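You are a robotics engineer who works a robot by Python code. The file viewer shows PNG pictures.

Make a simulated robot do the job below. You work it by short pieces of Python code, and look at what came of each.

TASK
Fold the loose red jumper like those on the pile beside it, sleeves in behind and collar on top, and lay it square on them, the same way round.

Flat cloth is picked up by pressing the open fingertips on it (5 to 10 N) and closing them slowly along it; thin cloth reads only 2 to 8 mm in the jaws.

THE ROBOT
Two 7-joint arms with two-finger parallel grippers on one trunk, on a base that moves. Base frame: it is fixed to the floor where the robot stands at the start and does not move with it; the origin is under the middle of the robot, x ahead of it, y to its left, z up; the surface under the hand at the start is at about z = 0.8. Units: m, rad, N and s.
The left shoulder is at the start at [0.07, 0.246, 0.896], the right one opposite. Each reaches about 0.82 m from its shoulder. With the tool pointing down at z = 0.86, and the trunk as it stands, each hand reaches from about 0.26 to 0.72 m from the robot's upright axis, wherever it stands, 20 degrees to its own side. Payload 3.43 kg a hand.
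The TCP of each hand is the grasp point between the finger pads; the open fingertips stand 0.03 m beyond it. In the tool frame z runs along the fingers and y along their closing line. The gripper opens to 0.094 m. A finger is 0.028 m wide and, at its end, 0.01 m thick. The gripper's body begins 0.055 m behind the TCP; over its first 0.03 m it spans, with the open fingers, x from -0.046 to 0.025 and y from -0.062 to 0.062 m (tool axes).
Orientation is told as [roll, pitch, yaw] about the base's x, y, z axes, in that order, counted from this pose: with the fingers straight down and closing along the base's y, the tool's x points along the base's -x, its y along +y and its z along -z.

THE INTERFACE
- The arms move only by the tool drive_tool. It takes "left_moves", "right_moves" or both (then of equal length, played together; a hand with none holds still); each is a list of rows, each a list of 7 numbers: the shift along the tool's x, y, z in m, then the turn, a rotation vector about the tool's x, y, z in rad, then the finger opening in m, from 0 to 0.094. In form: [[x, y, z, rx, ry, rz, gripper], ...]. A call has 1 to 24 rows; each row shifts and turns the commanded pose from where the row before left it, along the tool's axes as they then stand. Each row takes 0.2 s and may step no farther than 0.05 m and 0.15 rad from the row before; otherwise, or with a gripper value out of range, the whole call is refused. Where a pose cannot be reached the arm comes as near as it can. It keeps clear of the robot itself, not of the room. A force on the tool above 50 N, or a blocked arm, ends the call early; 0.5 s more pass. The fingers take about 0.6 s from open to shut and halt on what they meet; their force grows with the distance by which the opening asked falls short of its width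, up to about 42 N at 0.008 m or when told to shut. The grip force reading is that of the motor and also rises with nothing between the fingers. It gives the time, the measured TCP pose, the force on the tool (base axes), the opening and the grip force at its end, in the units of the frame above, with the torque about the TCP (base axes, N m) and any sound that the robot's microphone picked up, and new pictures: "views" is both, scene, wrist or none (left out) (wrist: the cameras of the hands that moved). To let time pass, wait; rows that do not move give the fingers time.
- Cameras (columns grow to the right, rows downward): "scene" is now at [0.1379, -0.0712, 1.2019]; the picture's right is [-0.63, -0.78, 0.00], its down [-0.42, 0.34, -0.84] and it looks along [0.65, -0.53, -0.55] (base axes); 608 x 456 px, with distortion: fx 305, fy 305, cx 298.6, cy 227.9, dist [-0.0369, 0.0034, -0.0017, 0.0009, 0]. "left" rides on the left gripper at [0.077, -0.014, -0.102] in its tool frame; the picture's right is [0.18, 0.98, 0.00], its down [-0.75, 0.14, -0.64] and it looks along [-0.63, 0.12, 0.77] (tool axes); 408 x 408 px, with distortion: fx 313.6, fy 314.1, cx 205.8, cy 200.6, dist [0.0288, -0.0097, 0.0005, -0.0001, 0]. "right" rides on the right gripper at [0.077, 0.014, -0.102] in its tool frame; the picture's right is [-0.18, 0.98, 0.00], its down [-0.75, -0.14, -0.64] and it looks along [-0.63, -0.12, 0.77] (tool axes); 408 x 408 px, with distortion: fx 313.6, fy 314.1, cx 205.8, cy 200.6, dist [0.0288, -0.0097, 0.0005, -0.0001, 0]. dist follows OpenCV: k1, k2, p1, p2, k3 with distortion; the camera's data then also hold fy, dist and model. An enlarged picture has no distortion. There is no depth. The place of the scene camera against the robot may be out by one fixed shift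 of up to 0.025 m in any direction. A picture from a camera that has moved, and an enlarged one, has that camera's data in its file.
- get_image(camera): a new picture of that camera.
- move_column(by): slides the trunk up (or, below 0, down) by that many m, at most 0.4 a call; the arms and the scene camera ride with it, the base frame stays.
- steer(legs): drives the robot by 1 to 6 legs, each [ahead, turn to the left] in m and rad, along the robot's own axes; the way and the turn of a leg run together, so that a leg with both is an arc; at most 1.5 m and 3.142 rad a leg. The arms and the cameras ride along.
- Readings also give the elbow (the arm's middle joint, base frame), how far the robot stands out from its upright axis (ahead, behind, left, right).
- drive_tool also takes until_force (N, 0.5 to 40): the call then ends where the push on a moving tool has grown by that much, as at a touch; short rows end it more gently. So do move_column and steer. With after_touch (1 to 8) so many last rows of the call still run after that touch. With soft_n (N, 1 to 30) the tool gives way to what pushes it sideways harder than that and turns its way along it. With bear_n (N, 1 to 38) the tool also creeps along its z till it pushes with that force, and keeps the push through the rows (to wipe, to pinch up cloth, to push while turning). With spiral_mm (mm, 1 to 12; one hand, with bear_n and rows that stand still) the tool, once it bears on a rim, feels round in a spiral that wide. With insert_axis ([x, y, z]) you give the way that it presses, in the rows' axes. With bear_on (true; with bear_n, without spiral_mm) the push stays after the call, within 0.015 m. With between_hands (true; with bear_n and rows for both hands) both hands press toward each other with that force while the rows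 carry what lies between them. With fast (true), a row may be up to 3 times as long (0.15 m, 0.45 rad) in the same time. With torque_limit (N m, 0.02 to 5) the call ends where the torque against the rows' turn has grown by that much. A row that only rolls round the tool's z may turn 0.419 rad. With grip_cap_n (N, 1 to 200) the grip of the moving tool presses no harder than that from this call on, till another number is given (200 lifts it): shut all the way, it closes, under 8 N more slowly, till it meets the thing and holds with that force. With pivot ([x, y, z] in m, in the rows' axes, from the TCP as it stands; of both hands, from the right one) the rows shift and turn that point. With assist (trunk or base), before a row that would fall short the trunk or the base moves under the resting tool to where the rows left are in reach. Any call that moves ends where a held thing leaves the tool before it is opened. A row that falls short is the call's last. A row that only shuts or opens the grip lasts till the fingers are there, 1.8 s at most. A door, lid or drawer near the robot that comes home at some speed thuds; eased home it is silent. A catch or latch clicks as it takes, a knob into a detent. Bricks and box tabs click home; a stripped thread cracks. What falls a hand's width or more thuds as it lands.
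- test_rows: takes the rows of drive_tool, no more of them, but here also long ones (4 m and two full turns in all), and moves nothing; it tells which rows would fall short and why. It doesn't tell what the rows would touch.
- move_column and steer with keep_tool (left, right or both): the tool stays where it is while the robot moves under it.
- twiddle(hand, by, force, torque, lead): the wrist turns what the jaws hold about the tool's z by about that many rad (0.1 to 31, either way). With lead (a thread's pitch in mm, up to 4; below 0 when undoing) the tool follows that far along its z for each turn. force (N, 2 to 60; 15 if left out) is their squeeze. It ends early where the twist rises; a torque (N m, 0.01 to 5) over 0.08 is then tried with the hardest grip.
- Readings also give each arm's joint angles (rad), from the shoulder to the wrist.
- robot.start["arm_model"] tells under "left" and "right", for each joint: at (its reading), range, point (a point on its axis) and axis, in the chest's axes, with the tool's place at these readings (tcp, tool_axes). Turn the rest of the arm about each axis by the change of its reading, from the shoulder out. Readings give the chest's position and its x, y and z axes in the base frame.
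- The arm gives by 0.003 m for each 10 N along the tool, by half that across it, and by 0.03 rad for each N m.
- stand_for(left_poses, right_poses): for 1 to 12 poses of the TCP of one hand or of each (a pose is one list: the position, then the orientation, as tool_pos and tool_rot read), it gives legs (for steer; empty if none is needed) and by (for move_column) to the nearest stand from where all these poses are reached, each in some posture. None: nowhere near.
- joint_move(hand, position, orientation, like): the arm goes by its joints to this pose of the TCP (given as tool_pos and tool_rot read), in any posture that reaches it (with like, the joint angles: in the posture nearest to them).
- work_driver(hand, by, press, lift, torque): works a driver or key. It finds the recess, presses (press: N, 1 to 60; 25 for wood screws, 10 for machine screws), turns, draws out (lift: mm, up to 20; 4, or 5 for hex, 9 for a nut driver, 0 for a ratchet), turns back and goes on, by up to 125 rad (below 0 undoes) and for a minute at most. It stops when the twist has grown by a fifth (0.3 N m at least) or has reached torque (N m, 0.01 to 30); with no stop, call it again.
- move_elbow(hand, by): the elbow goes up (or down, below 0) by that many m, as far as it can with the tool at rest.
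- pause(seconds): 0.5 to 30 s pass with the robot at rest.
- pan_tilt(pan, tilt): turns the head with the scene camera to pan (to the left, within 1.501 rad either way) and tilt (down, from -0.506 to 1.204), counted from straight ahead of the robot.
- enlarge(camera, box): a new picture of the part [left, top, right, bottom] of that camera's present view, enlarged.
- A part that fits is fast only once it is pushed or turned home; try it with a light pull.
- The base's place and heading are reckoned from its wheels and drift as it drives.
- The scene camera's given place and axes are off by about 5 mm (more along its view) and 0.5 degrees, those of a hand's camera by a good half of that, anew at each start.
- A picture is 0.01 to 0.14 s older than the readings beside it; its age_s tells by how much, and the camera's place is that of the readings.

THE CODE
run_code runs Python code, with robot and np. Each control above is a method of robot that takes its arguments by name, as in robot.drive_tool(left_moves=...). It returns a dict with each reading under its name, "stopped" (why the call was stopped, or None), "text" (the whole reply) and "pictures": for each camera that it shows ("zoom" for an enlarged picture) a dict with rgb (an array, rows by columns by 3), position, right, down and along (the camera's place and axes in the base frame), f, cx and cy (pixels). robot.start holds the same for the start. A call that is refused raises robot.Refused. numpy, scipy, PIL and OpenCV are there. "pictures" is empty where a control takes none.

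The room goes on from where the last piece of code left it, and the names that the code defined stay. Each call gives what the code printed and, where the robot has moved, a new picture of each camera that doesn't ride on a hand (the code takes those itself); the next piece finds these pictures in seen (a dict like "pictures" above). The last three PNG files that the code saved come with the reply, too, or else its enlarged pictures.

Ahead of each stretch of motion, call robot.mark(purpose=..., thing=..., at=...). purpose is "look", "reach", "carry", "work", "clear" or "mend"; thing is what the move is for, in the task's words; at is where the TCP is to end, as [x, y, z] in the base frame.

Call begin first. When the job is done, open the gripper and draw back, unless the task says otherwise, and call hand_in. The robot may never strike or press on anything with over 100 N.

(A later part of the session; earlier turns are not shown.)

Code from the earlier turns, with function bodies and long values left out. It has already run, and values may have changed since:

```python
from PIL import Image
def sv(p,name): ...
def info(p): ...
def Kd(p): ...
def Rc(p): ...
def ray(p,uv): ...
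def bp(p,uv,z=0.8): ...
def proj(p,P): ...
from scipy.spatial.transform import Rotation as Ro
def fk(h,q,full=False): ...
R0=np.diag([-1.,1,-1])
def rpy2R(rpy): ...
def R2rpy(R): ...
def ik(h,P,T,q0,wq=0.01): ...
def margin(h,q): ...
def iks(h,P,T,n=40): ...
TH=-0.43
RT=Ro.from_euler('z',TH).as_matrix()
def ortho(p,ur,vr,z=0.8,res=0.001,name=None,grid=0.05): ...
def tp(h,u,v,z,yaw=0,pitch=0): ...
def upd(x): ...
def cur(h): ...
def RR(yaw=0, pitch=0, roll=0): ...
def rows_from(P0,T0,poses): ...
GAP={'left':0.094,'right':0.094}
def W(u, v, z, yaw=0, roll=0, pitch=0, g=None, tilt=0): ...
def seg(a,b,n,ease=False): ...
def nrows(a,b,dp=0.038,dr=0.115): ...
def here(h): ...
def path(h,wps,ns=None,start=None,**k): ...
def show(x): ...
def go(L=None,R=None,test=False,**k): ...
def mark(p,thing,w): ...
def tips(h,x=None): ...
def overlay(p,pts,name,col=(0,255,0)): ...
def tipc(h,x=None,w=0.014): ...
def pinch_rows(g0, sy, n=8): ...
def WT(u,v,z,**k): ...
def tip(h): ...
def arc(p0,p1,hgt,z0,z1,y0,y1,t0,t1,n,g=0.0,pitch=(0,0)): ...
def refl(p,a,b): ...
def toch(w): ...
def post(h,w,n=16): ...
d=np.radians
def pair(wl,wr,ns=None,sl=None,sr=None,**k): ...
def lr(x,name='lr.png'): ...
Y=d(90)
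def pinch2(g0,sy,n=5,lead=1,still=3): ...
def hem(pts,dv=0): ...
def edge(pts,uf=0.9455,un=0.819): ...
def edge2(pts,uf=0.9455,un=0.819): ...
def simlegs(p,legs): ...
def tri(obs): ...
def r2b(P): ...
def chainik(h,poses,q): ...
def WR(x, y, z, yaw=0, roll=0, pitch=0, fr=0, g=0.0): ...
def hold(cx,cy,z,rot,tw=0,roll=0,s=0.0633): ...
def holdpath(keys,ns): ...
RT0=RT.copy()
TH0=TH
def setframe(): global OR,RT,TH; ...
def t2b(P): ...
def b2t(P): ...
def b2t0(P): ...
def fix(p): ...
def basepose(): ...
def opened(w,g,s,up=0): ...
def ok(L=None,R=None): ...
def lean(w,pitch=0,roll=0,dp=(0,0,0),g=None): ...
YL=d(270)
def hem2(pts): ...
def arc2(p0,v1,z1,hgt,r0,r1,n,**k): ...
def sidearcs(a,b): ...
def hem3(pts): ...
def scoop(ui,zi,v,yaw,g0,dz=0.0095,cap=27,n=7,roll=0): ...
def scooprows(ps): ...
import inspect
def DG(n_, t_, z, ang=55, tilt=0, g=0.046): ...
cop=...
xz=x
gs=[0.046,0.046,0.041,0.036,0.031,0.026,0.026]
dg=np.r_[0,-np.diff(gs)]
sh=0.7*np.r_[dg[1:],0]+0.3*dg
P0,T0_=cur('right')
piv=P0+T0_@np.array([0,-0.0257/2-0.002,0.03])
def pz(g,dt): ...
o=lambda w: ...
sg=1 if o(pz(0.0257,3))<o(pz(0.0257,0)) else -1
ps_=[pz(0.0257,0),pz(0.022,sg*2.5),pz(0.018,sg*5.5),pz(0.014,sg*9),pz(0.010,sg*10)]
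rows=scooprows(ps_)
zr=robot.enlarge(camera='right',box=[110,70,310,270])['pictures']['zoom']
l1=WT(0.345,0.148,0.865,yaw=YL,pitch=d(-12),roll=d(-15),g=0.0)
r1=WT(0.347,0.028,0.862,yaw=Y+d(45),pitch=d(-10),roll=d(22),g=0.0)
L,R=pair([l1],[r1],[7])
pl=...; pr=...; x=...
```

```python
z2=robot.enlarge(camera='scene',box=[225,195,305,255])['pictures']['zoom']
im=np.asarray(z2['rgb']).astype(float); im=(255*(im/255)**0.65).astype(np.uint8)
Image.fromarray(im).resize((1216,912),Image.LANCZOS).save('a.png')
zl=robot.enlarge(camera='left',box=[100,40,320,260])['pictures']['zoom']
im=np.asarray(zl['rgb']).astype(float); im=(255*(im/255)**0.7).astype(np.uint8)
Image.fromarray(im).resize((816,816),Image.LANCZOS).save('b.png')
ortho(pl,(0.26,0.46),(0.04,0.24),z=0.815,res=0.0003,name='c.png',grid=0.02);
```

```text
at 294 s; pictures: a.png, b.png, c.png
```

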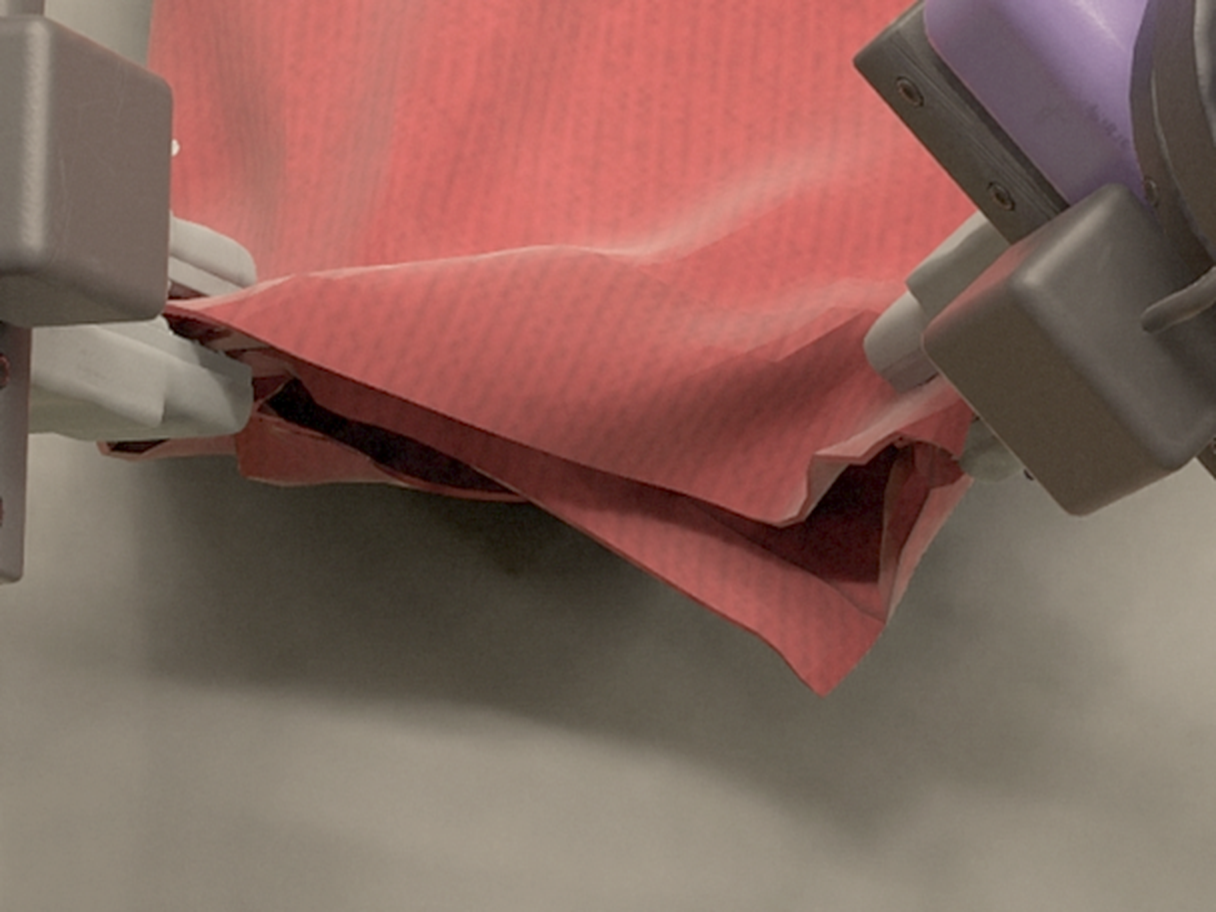

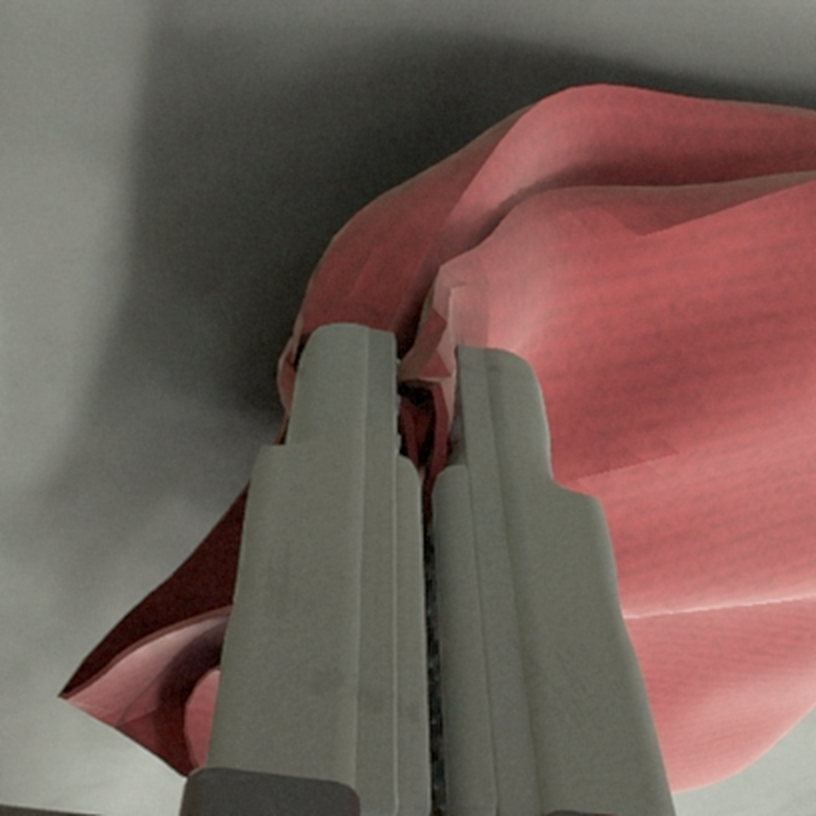

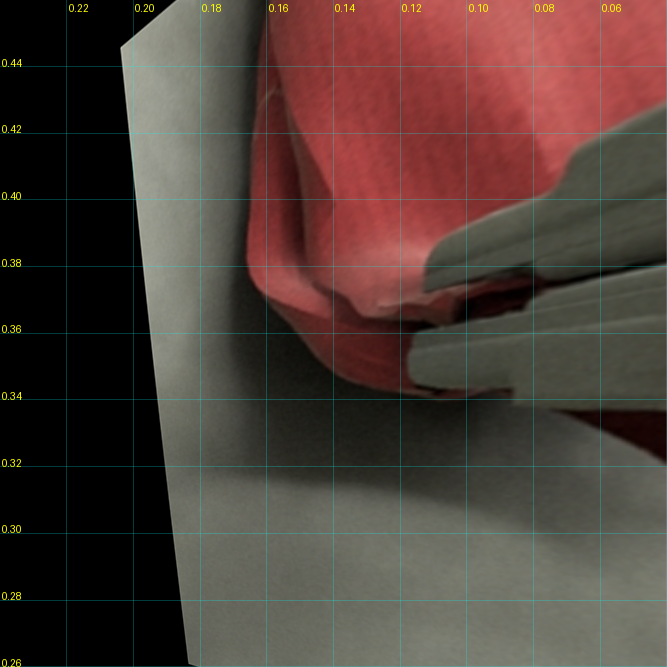

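```python
wl=[WT(0.375,0.148,0.925,yaw=YL,pitch=d(-12),roll=d(-15),g=0.0),
    WT(0.410,0.146,0.985,yaw=YL,pitch=d(-6),roll=d(-15),g=0.0),
    WT(0.410,0.120,1.05,yaw=YL,pitch=d(-3),roll=d(-15),g=0.0),
    WT(0.385,0.085,1.105,yaw=YL,pitch=d(0),roll=d(-15),g=0.0)]
wr=[WT(0.378,0.026,0.920,yaw=Y+d(30),pitch=d(-12),roll=d(26),g=0.0),
    WT(0.412,0.023,0.978,yaw=Y+d(15),pitch=d(-6),roll=d(30),g=0.0),
    WT(0.410,-0.003,1.043,yaw=Y+d(5),pitch=d(-3),roll=d(32),g=0.0),
    WT(0.385,-0.038,1.098,yaw=Y,pitch=d(0),roll=d(32),g=0.0)]
L,R=pair(wl,wr,[5,5,5,6])
if ok(L,R):
    mark('carry','red jumper',wr[-1])
    x=go(L,R,views='both')
    pr=x['pictures']['right']; pl=x['pictures']['left']
    Image.fromarray(np.hstack([np.asarray(pl['rgb']),np.asarray(pr['rgb'])]).astype(np.uint8)).resize((1428,714),Image.LANCZOS).save('b.png')
    z=robot.enlarge(camera='scene',box=[200,90,400,280])['pictures']['zoom']; sv(z,'a.png')
    print(x['text'])
```

```text
every row is in reach
left uvz [0.3852, 0.0917, 1.1336] rpy [0.004, -0.255, -1.57] F [0.1, -0.9, -1.4] Tq [0.06, -0.01, 0.02] gap 0.0059 5.6 q [1.216, 0.761, 2.145, 2.117, 0.84, 2.145, 2.124]
right uvz [0.3847, -0.0551, 1.1231] rpy [0.0, -0.56, 1.568] F [-0.8, 1.5, 0.6] Tq [-0.12, -0.12, -0.03] gap 0.0072 11.8 q [1.758, 0.915, 1.478, 2.142, -0.894, -1.216, -0.079]
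t 298.7 chest [0.2409, -0.1809, 1.2509] stopped: None ["left joints allow a turn about the tool's z of: [5.236, -1.396]", "right joints allow a turn about the tool's z of: [4.712, -3.316]"]
time_s: 298.7
left_tool_pos: [0.6585, -0.1425, 1.1336]
left_tool_rot: [0.004, -0.255, -1.7]
left_ft_force: [0.1, -0.9, -1.4]
left_torque: [0.06, -0.01, 0.02]
left_finger_gap: 0.0059
left_finger_force: 5.6
left_joint angles: [1.216, 0.761, 2.145, 2.117, 0.84, 2.145, 2.124]
left_elbow: [0.584, 0.205, 1.187]
right_tool_pos: [0.639, -0.288, 1.1231]
right_tool_rot: [0.0, -0.56, 1.438]
right_ft_force: [-0.8, 1.5, 0.6]
right_torque: [-0.12, -0.12, -0.03]
right_finger_gap: 0.0072
right_finger_force: 11.8
right_joint angles: [1.758, 0.915, 1.478, 2.142, -0.894, -1.216, -0.079]
right_elbow: [0.444, -0.67, 1.285]
left joints allow a turn about the tool's z of: [5.236, -1.396]
right joints allow a turn about the tool's z of: [4.712, -3.316]
trunk travel left (down, up): [-0.83, 0.01]
robot x, y, heading: [0.24, -0.1813, -0.135]
stands out: [0.46, 0.27, 0.5, 0.52]
chest position: [0.2409, -0.1809, 1.2509]
chest axes: [[0.9909, -0.1345, 0.0], [0.1345, 0.9909, 0.0005], [0.0, -0.0005, 1.0]]
head pan, tilt: [0.002, 1.201]
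at 299 s; pictures: scene, b.png, a.png
```

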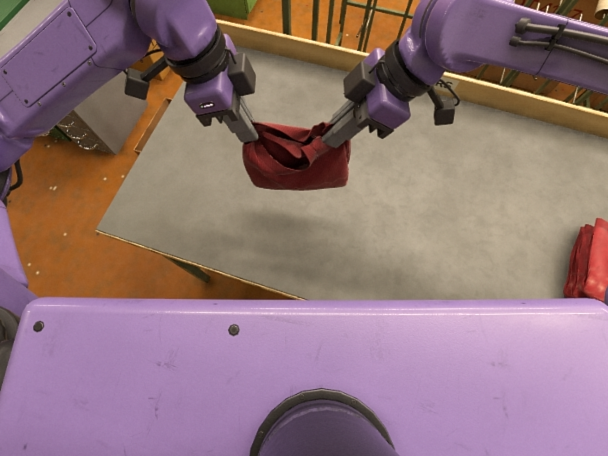

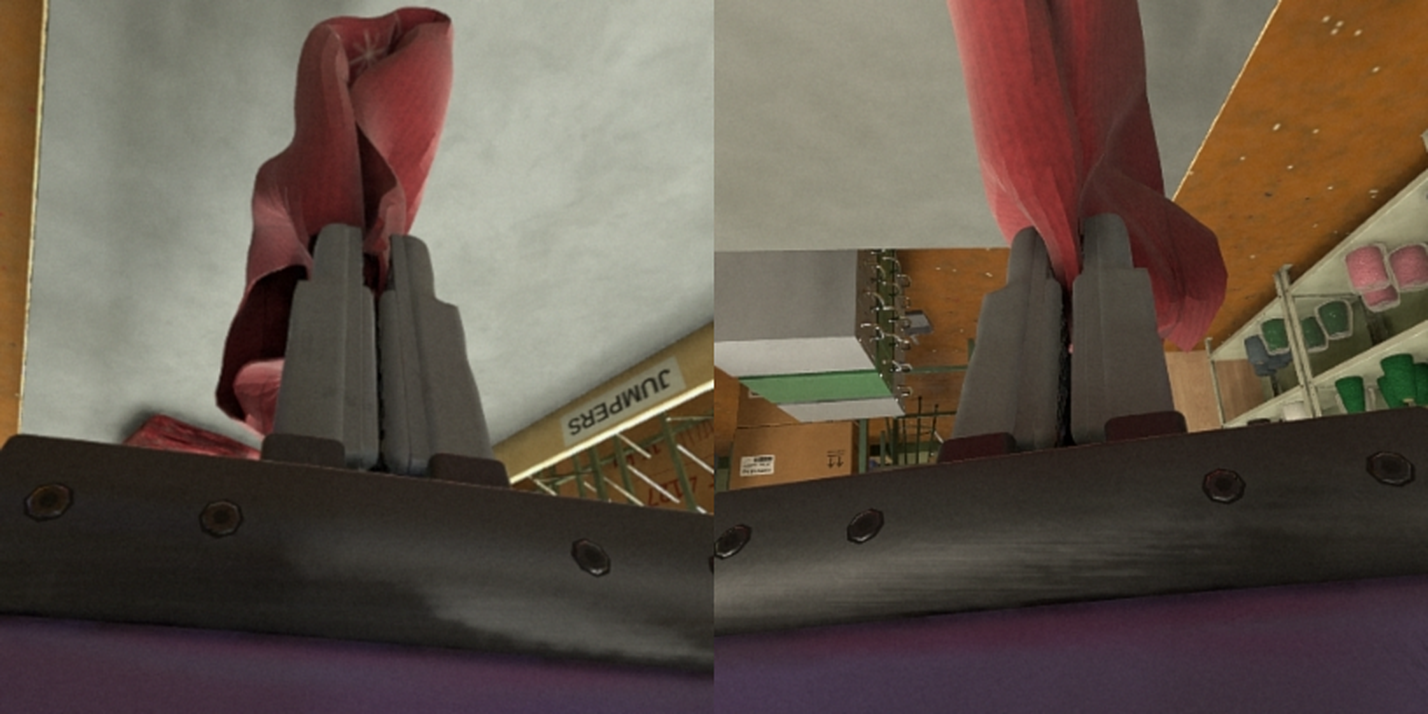

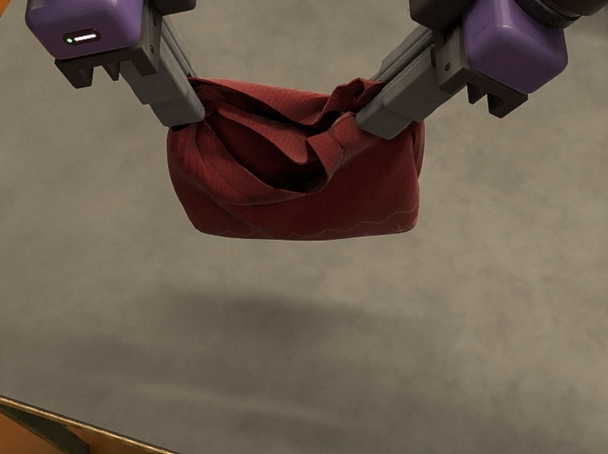

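```python
ps=fix(x['pictures']['scene'])
print(basepose(), ps['position'])
zz=robot.enlarge(camera='scene',box=[520,200,608,310])['pictures']['zoom']; sv(zz,'a.png')
print(np.round([b2t0(p) for p in bp(ps,np.array([[565,293],[575,240]]),0.805)],3))
print(np.round([b2t0(p) for p in bp(ps,np.array([[598,219],[586,295]]),0.875)],3))
print('edge',np.round([b2t0(p) for p in bp(ps,np.array([[97,232],[300,297]]),0.80)],3))
# bottom of the hanging packet
print(tri([(ps,np.array([255,186.])),(pl,np.array([325/1.75,22/1.75]))]))
```

```text
[ 0.29438178 -0.06400773  0.29508931] [ 0.33763342 -0.18720664  1.498     ]
[[ 0.666 -0.586  0.805]
 [ 0.809 -0.612  0.805]]
[[ 0.835 -0.607  0.875]
 [ 0.646 -0.573  0.875]]
edge [[ 0.487  0.526  0.8  ]
 [ 0.485 -0.002  0.8  ]]
(array([0.364, 0.088, 0.977]), [[0.7, -0.8], [-1.8, -3.0]])
at 300 s; pictures: a.png
```

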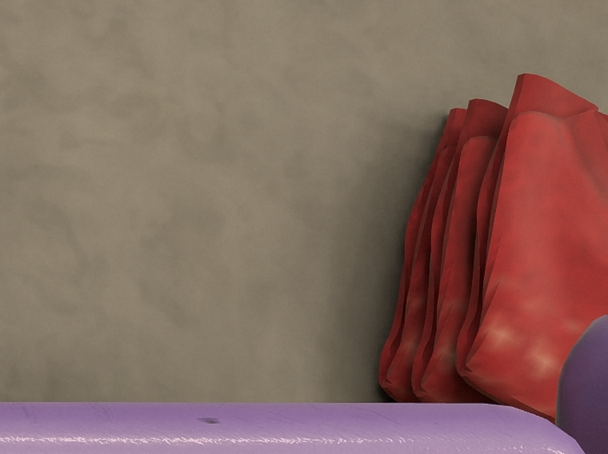

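```python
p0=basepose(); tg=np.array([0.39,-0.44]); dv=tg-p0[:2]; ch=np.arctan2(dv[1],dv[0]); k=np.linalg.norm(dv)
b_=0.5; legs=[[0.0,float(ch-b_/2-p0[2])],[float(k*(b_/2)/np.sin(b_/2)),b_]]
print(legs); pe=simlegs(p0,legs)
at=RT0@np.array([pe[0]+0.40*np.cos(pe[2]),pe[1]+0.40*np.sin(pe[2]),1.125])
robot.mark(purpose='carry',thing='red jumper',at=[float(a) for a in at])
x=upd(robot.steer(legs=legs)); show(x); print(basepose())
```

```text
[[0.0, -1.866855565439391], [0.39203100622592685, 0.5]]
[ 0.294 -0.064 -1.572]
[ 0.39  -0.44  -1.072]
left uvz [0.0377, -0.7862, 1.1342] rpy [0.004, -0.257, -3.046] F [-1.4, 0.2, -1.5] Tq [-0.04, -0.12, 0.03] gap 0.0059 4.9 q [1.211, 0.756, 2.154, 2.117, 0.831, 2.157, 2.117]
right uvz [-0.1082, -0.7994, 1.1236] rpy [-0.0, -0.56, 0.097] F [0.9, 0.7, 0.4] Tq [-0.08, 0.04, -0.08] gap 0.007 11.1 q [1.761, 0.915, 1.477, 2.142, -0.89, -1.216, -0.08]
t 307.4 chest [0.1218, -0.5557, 1.2502] stopped: None []
[ 0.34236713 -0.4543374  -1.17960789]
at 307 s; pictures: scene
```

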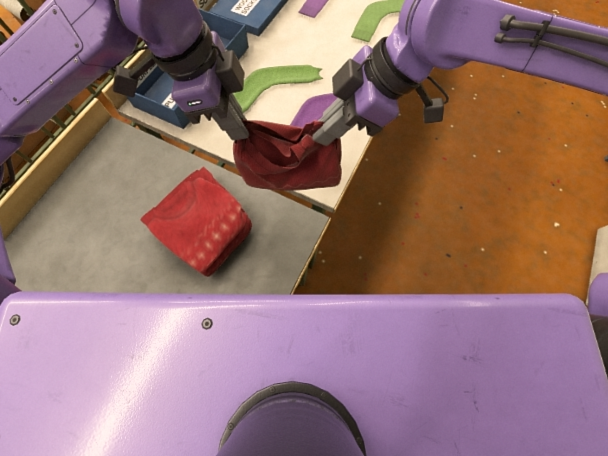

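```python
print(x['text'].split('right_elbow')[1])
ps=fix(x['pictures']['scene']); psA=ps
zA=fix(robot.enlarge(camera='scene',box=[120,155,280,285])['pictures']['zoom']); sv(zA,'a.png')
RTw,THw,ORw=RT,TH,OR
RT=RT0; TH=TH0; OR=np.zeros(3)
print(b2t(ps['position']),b2t0(ps['position']))
ortho(zA,(0.56,0.90),(-0.86,-0.52),z=0.875,res=0.0004,name='b.png',grid=0.02)
ortho(ps,(0.40,1.0),(-0.95,-0.35),z=0.80,res=0.0008,name='c.png',grid=0.05);
```

```text
: [-0.345, -0.805, 1.285]
trunk travel left (down, up): [-0.83, 0.01]
robot x, y, heading: [0.1234, -0.5555, -1.606]
stands out: [0.46, 0.27, 0.5, 0.52]
chest position: [0.1218, -0.5557, 1.2502]
chest axes: [[-0.0388, -0.9992, 0.0004], [0.9992, -0.0388, 0.0003], [-0.0003, 0.0004, 1.0]]
head pan, tilt: [0.002, 1.201]
[ 0.38548367 -0.54096695  1.4974    ] [ 0.38548367 -0.54096695  1.4974    ]
at 311 s; pictures: a.png, b.png, c.png
```

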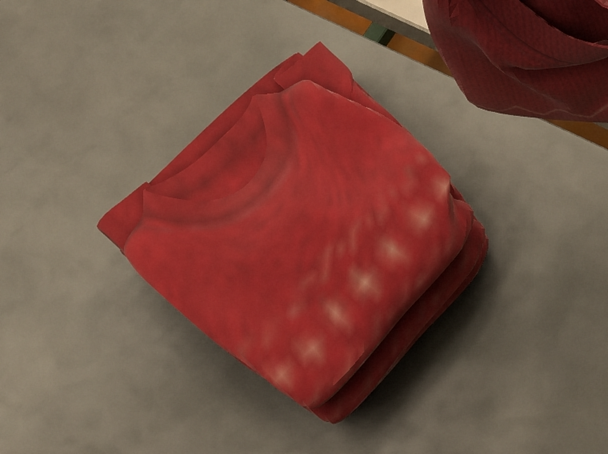

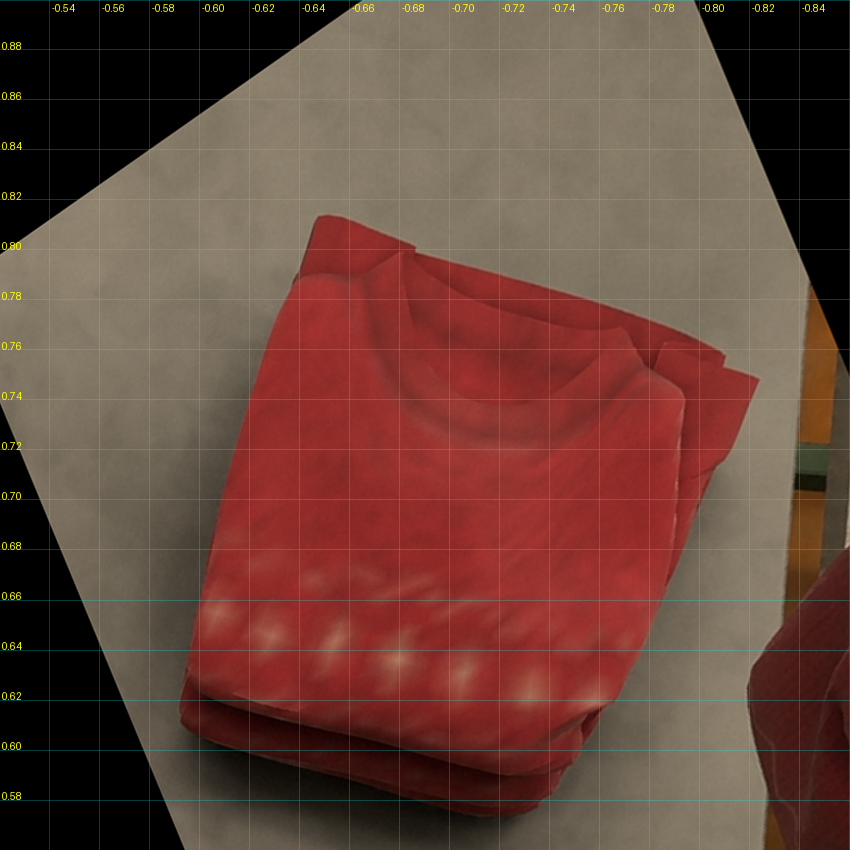

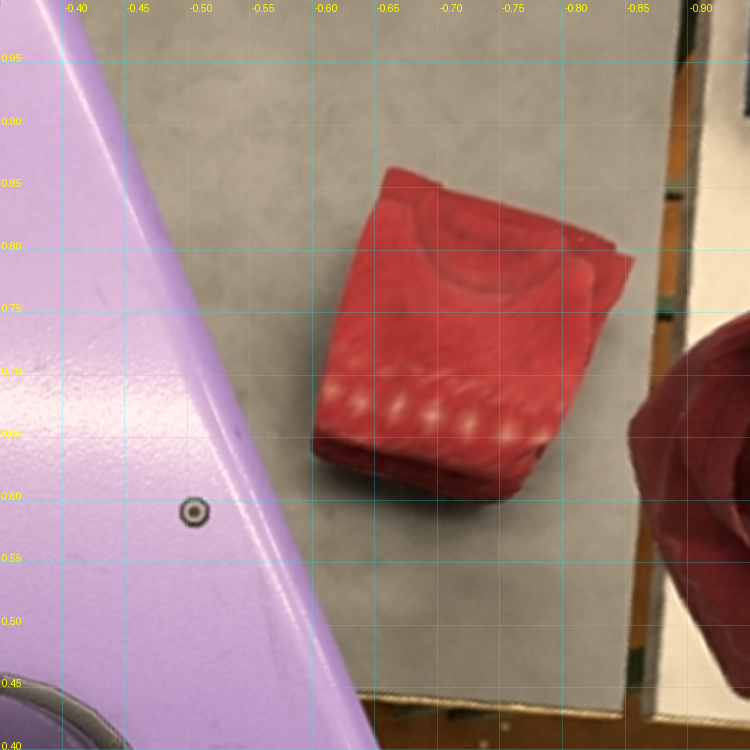

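```python
p0=basepose(); legs=[[0.035,0.66]]; pe=simlegs(p0,legs)
at=RT0@np.array([pe[0]+0.40*np.cos(pe[2]),pe[1]+0.40*np.sin(pe[2]),1.125])
robot.mark(purpose='carry',thing='red jumper',at=[float(a) for a in at])
x=upd(robot.steer(legs=legs)); show(x); print(basepose())
psB=fix(x['pictures']['scene'])
zB=fix(robot.enlarge(camera='scene',box=[210,110,410,270])['pictures']['zoom']); sv(zB,'a.png')
pl=robot.get_image(camera='left')['pictures']['left']; pr=robot.get_image(camera='right')['pictures']['right']
Image.fromarray(np.hstack([np.asarray(pl['rgb']),np.asarray(pr['rgb'])]).astype(np.uint8)).resize((1632,816),Image.LANCZOS).save('b.png')
```

```text
[ 0.365 -0.48  -0.52 ]
left uvz [0.7705, -0.5933, 1.1335] rpy [0.002, -0.257, -2.064] F [-0.7, -0.4, -1.3] Tq [0.0, -0.07, 0.02] gap 0.0059 5.0 q [1.21, 0.757, 2.154, 2.117, 0.831, 2.155, 2.117]
right uvz [0.7, -0.7224, 1.1233] rpy [0.002, -0.56, 1.076] F [0.8, 1.0, 0.5] Tq [-0.09, 0.05, -0.05] gap 0.0068 10.8 q [1.763, 0.915, 1.477, 2.143, -0.89, -1.216, -0.08]
t 313.3 chest [0.1326, -0.5898, 1.2502] stopped: None []
[ 0.36639926 -0.48083093 -0.49865524]
at 314 s; pictures: scene, a.png, b.png
```

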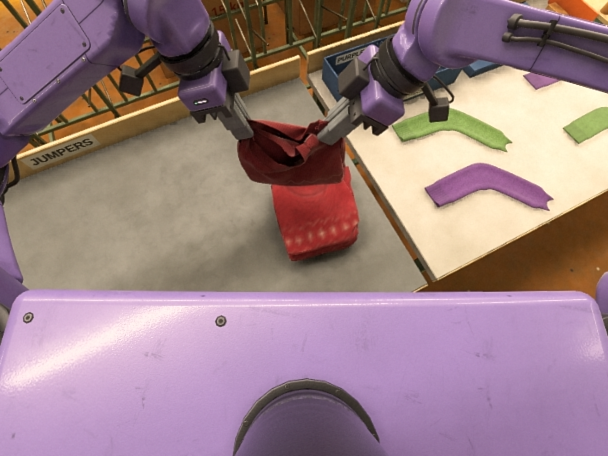

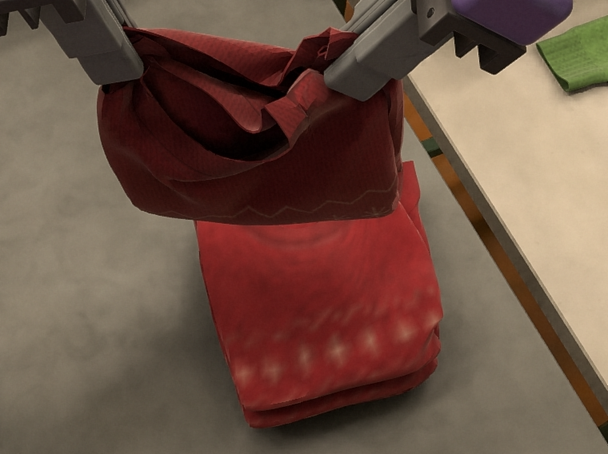

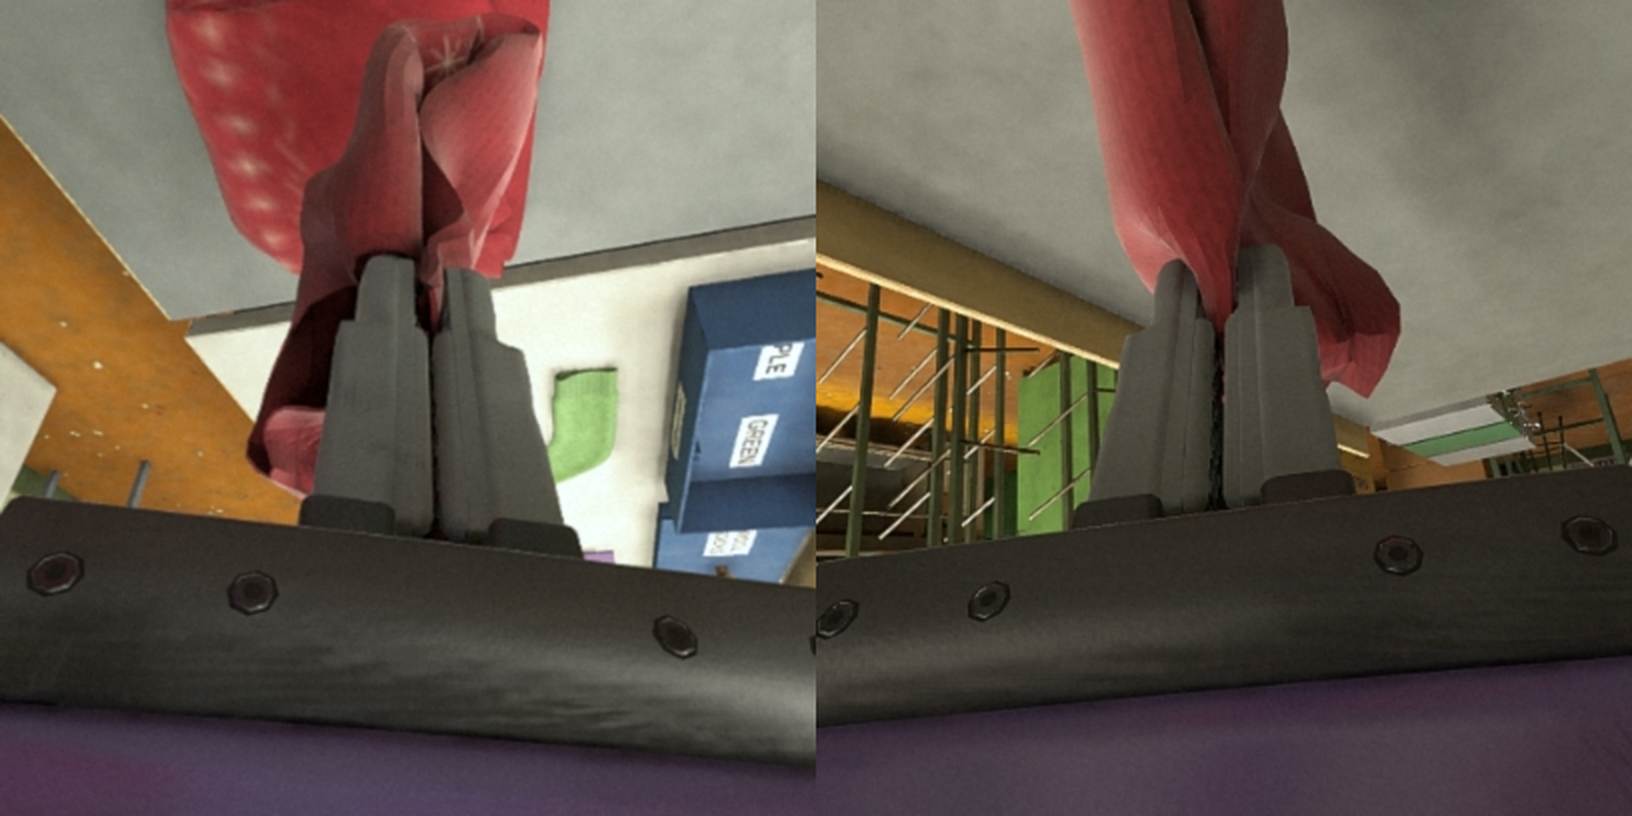

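```python
A=[(243,376),(271,370),(304,358),(338,350),(370,339),(402,331)]
B=[(200,18),(216,75),(236,122),(245,162),(260,192),(272,222)]
for a_,b_ in zip(A,B): print(tri([(zB,np.array(a_,float)),(pl,np.array(b_,float)/2)]))
print('far right hem corner',tri([(zB,np.array([413,161.])),(pl,np.array([501,277.])/2)]))
print('table corner',tri([(psB,np.array([428,284.])),(pl,np.array([168,320.])/2)]))
zl=robot.enlarge(camera='left',box=[70,0,290,220])['pictures']['zoom']
im=np.asarray(zl['rgb']).astype(float); im=(255*(im/255)**0.8).astype(np.uint8)
Image.fromarray(im).resize((816,816),Image.LANCZOS).save('a.png')
i1=ortho(zB,(0.56,0.90),(-0.86,-0.52),z=0.875,res=0.0005,name='b.png',grid=0.02)
i2=ortho(pl,(0.56,0.90),(-0.86,-0.52),z=0.875,res=0.0005,name='c.png',grid=0.02)
```

```text
(array([ 0.646, -0.6  ,  0.878]), [[-0.8, 0.7], [0.6, 0.8]])
(array([ 0.64 , -0.623,  0.882]), [[1.6, -1.7], [-1.1, -1.6]])
(array([ 0.636, -0.649,  0.882]), [[1.3, -1.5], [-0.9, -1.2]])
(array([ 0.629, -0.673,  0.883]), [[0.2, -0.3], [-0.1, -0.2]])
(array([ 0.625, -0.699,  0.879]), [[-1.3, 1.6], [0.8, 1.1]])
(array([ 0.62 , -0.724,  0.876]), [[-1.7, 2.2], [1.1, 1.3]])
far right hem corner (array([ 0.754, -0.822,  0.863]), [[0.2, -0.7], [-0.2, -0.3]])
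table corner (array([ 0.428, -0.844,  0.807]), [[0.2, -0.4], [-0.3, -0.4]])
at 315 s; pictures: a.png, b.png, c.png
```

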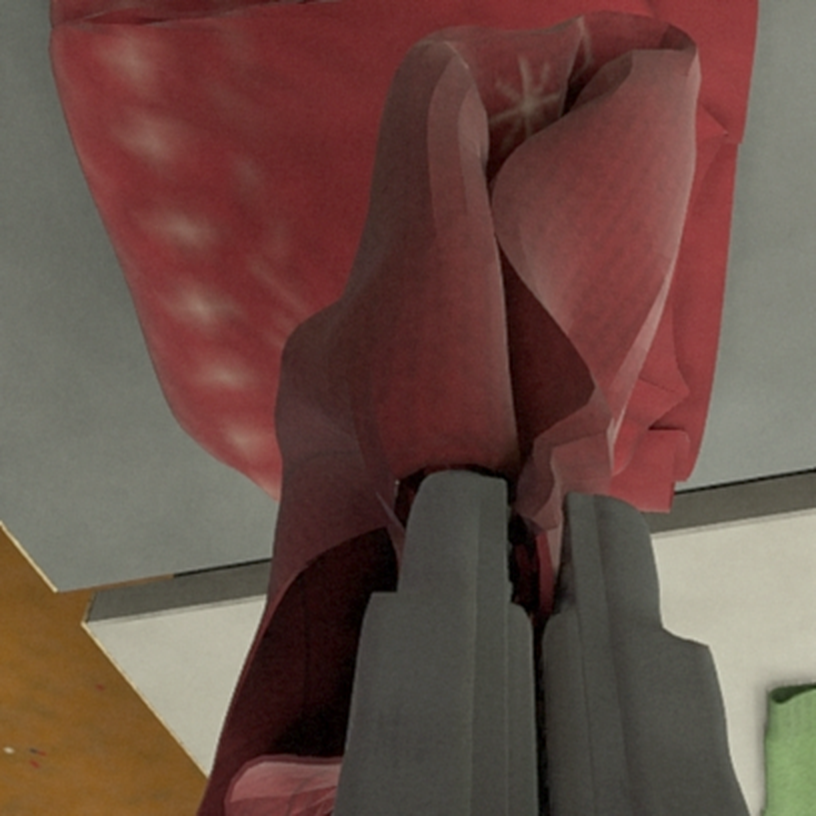

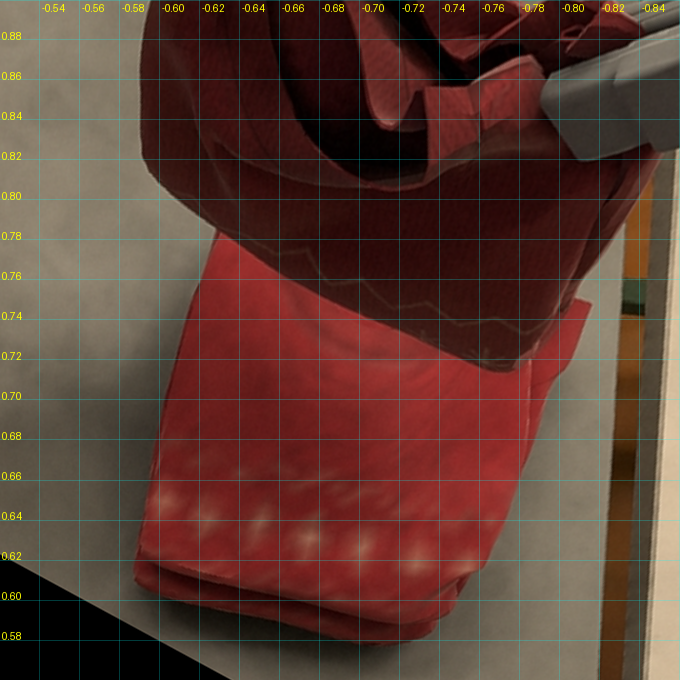

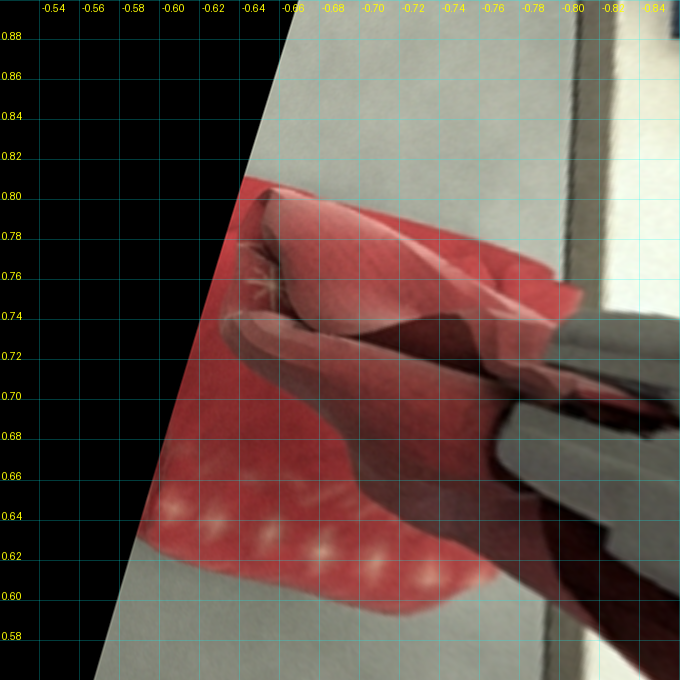

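```python
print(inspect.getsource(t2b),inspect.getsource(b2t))
hp=d(-16); c0=Ro.from_euler('z',hp).as_matrix()@np.array([0.862,-0.483,0]); print(c0)
TH=TH0+hp; RT=Ro.from_euler('z',TH).as_matrix(); OR=RT0@c0
print(tip('left'),tip('right'), b2t(x['chest position']))
ortho(zA,(-0.16,0.16),(-0.16,0.16),z=0.872,res=0.0005,name='a.png',grid=0.02)
ortho(zB,(-0.16,0.16),(-0.16,0.16),z=0.872,res=0.0005,name='b.png',grid=0.02)
def PZ(a,b,z,yaw,phi,dirn,g=0.0):
    # fingertip pose: yaw about the vertical, then the wrist leans by phi toward the direction dirn (degrees)
    ax=np.array([-np.sin(d(dirn)),np.cos(d(dirn)),0])
    T=RT@Ro.from_rotvec(d(phi)*ax).as_matrix()@Ro.from_euler('z',d(yaw)).as_matrix()@R0
    return (t2b([a,b,z])-0.03*T[:,2],T,g)
bl,br=0.068,-0.057
WL=[PZ(-0.085,bl,1.09,270,15,90),PZ(-0.098,bl,1.05,270,15,85),PZ(-0.045,bl,1.025,270,19,45),PZ(0.005,bl,0.988,270,28,25),PZ(0.045,bl,0.935,270,36,15),PZ(0.066,bl,0.888,270,40,10)]
WRr=[PZ(-0.085,br,1.083,90,32,-90),PZ(-0.098,br,1.043,90,32,-88),PZ(-0.045,br,1.018,78,33,-75),PZ(0.003,br,0.982,63,35,-65),PZ(0.041,br,0.932,48,36,-60),PZ(0.061,br,0.888,38,38,-55)]
L,R=pair(WL,WRr,[7,4,5,5,5,5]); ok(L,R)
```

```text
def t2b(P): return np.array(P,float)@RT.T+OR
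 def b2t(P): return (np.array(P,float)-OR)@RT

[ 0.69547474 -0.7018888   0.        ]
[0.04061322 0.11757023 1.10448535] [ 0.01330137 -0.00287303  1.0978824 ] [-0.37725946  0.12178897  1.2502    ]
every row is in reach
at 315 s; pictures: scene, a.png, b.png
```

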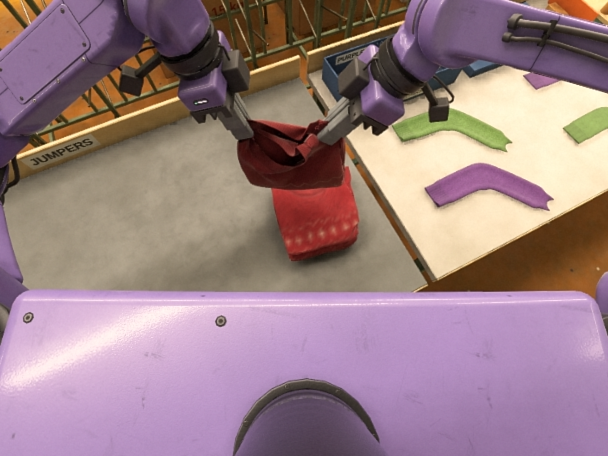

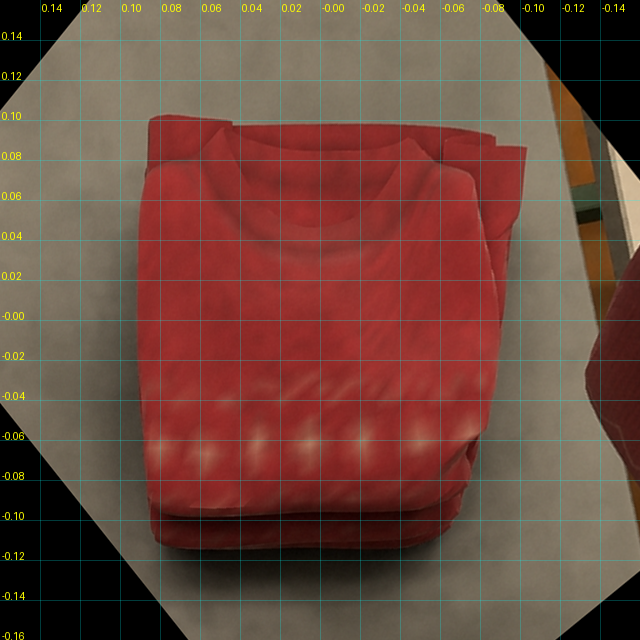

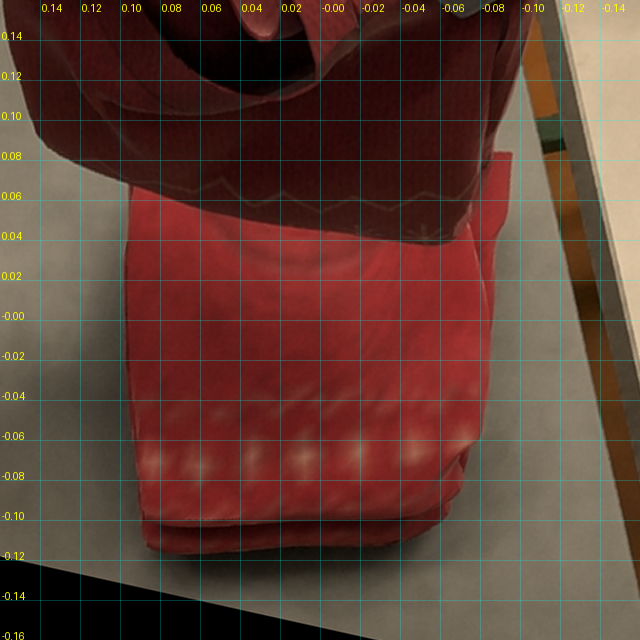

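```python
bl,br=0.073,-0.052
l1=PZ(-0.092,bl,1.078,270,15,90); r1=PZ(-0.092,br,1.071,90,32,-90)
L,R=pair([l1],[r1],[10])
if ok(L,R):
    mark('carry','red jumper',r1)
    x=go(L,R,views='both')
    pr=x['pictures']['right']; pl=x['pictures']['left']
    Image.fromarray(np.hstack([np.asarray(pl['rgb']),np.asarray(pr['rgb'])]).astype(np.uint8)).resize((1428,714),Image.LANCZOS).save('b.png')
    z=fix(robot.enlarge(camera='scene',box=[230,150,410,290])['pictures']['zoom']); sv(z,'a.png')
    ortho(z,(-0.18,0.14),(-0.16,0.16),z=0.90,res=0.0005,name='c.png',grid=0.02)
```

```text
every row is in reach
left uvz [-0.093, 0.0806, 1.1065] rpy [0.0, -0.26, -1.574] F [-0.3, -0.6, -1.2] Tq [0.03, -0.03, 0.01] gap 0.0058 4.4 q [1.122, 0.539, 2.056, 2.436, 0.595, 2.217, 2.751]
right uvz [-0.093, -0.0681, 1.0962] rpy [-0.004, -0.562, 1.571] F [0.9, 1.3, 1.1] Tq [-0.13, 0.07, -0.02] gap 0.0068 10.6 q [1.738, 1.286, 1.426, 2.445, -0.806, -1.297, -0.363]
t 317.2 chest [0.1321, -0.5897, 1.2502] stopped: None ["left joints allow a turn about the tool's z of: [6.109, -0.698]", "right joints allow a turn about the tool's z of: [3.491, -2.793]"]
at 318 s; pictures: scene, b.png, a.png, c.png
```

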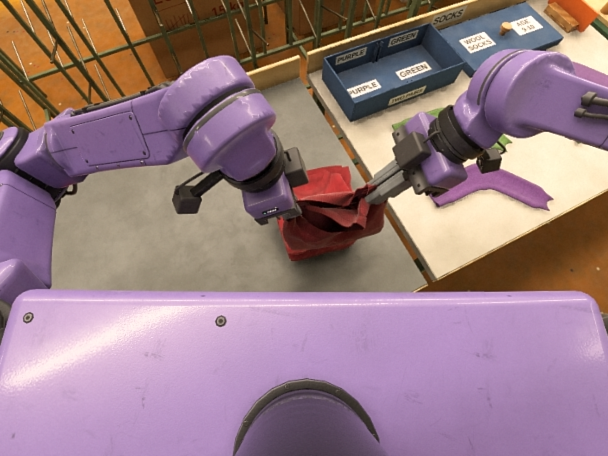

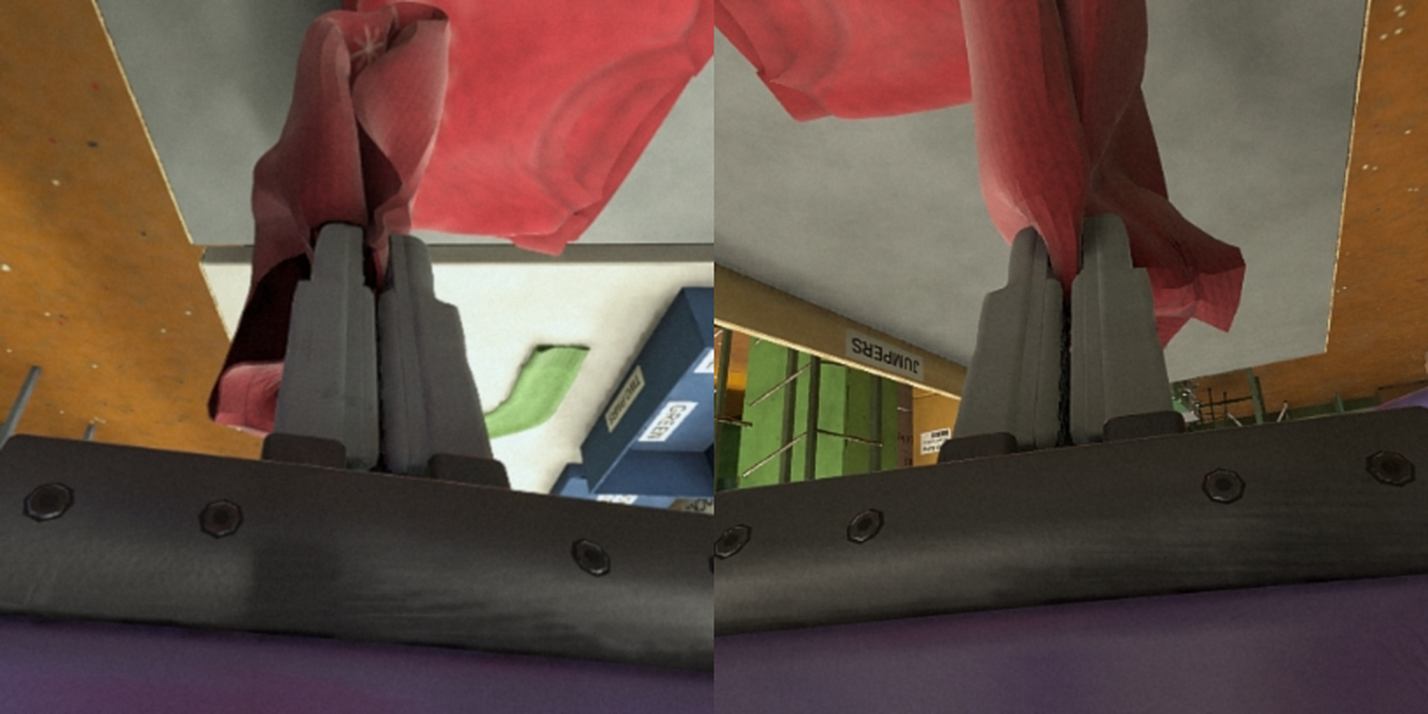

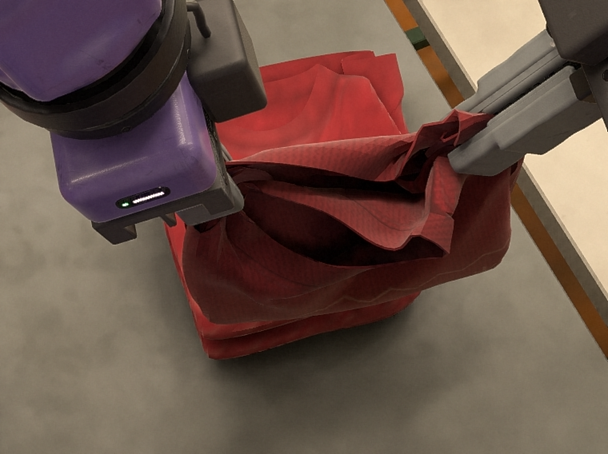

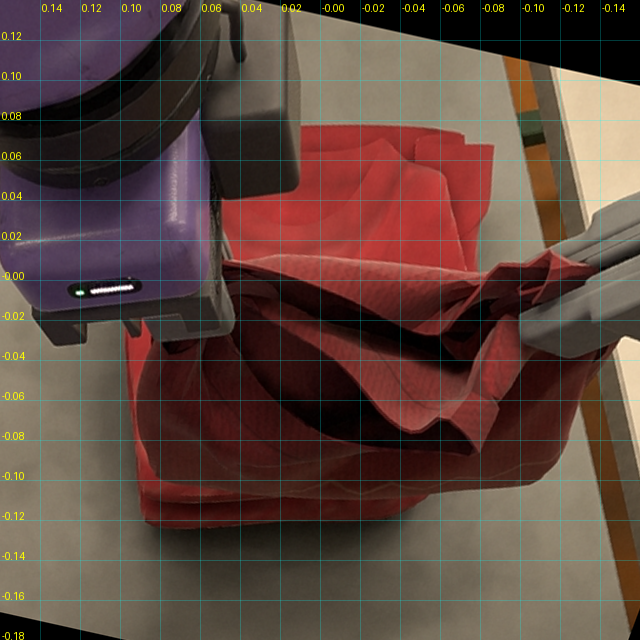

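```python
WL=[PZ(-0.094,0.080,1.048,270,15,88),PZ(-0.055,0.078,1.027,270,18,50),PZ(-0.005,0.076,0.997,270,26,28)]
WRr=[PZ(-0.094,-0.044,1.030,90,32,-88),PZ(-0.060,-0.046,1.011,80,33,-77),PZ(-0.015,-0.048,0.984,66,35,-67)]
L,R=pair(WL,WRr,[5,5,5])
if ok(L,R):
    mark('carry','red jumper',WRr[-1])
    x=go(L,R,views='both')
    pr=x['pictures']['right']; pl=x['pictures']['left']
    Image.fromarray(np.hstack([np.asarray(pl['rgb']),np.asarray(pr['rgb'])]).astype(np.uint8)).resize((1428,714),Image.LANCZOS).save('b.png')
    z=fix(robot.enlarge(camera='scene',box=[230,140,410,280])['pictures']['zoom']); sv(z,'a.png')
    ortho(z,(-0.18,0.14),(-0.16,0.16),z=0.885,res=0.0005,name='c.png',grid=0.02)
```

```text
every row is in reach
left uvz [0.007, 0.0823, 1.0244] rpy [-0.401, -0.208, -1.528] F [-2.0, -1.1, -3.4] Tq [0.13, -0.07, -0.07] gap 0.0058 4.2 q [0.976, 0.59, 2.061, 1.92, 0.869, 2.086, 2.316]
right uvz [-0.0087, -0.0637, 1.0093] rpy [0.471, -0.398, 1.053] F [1.2, 1.4, 1.7] Tq [-0.23, 0.03, 0.06] gap 0.0068 10.5 q [1.585, 0.892, 1.316, 1.923, -0.658, -1.351, -0.154]
t 321.6 chest [0.1317, -0.5894, 1.2493] stopped: None ["left joints allow a turn about the tool's z of: [5.411, -1.222]", "right joints allow a turn about the tool's z of: [4.538, -3.491]"]
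at 322 s; pictures: scene, b.png, a.png, c.png
```

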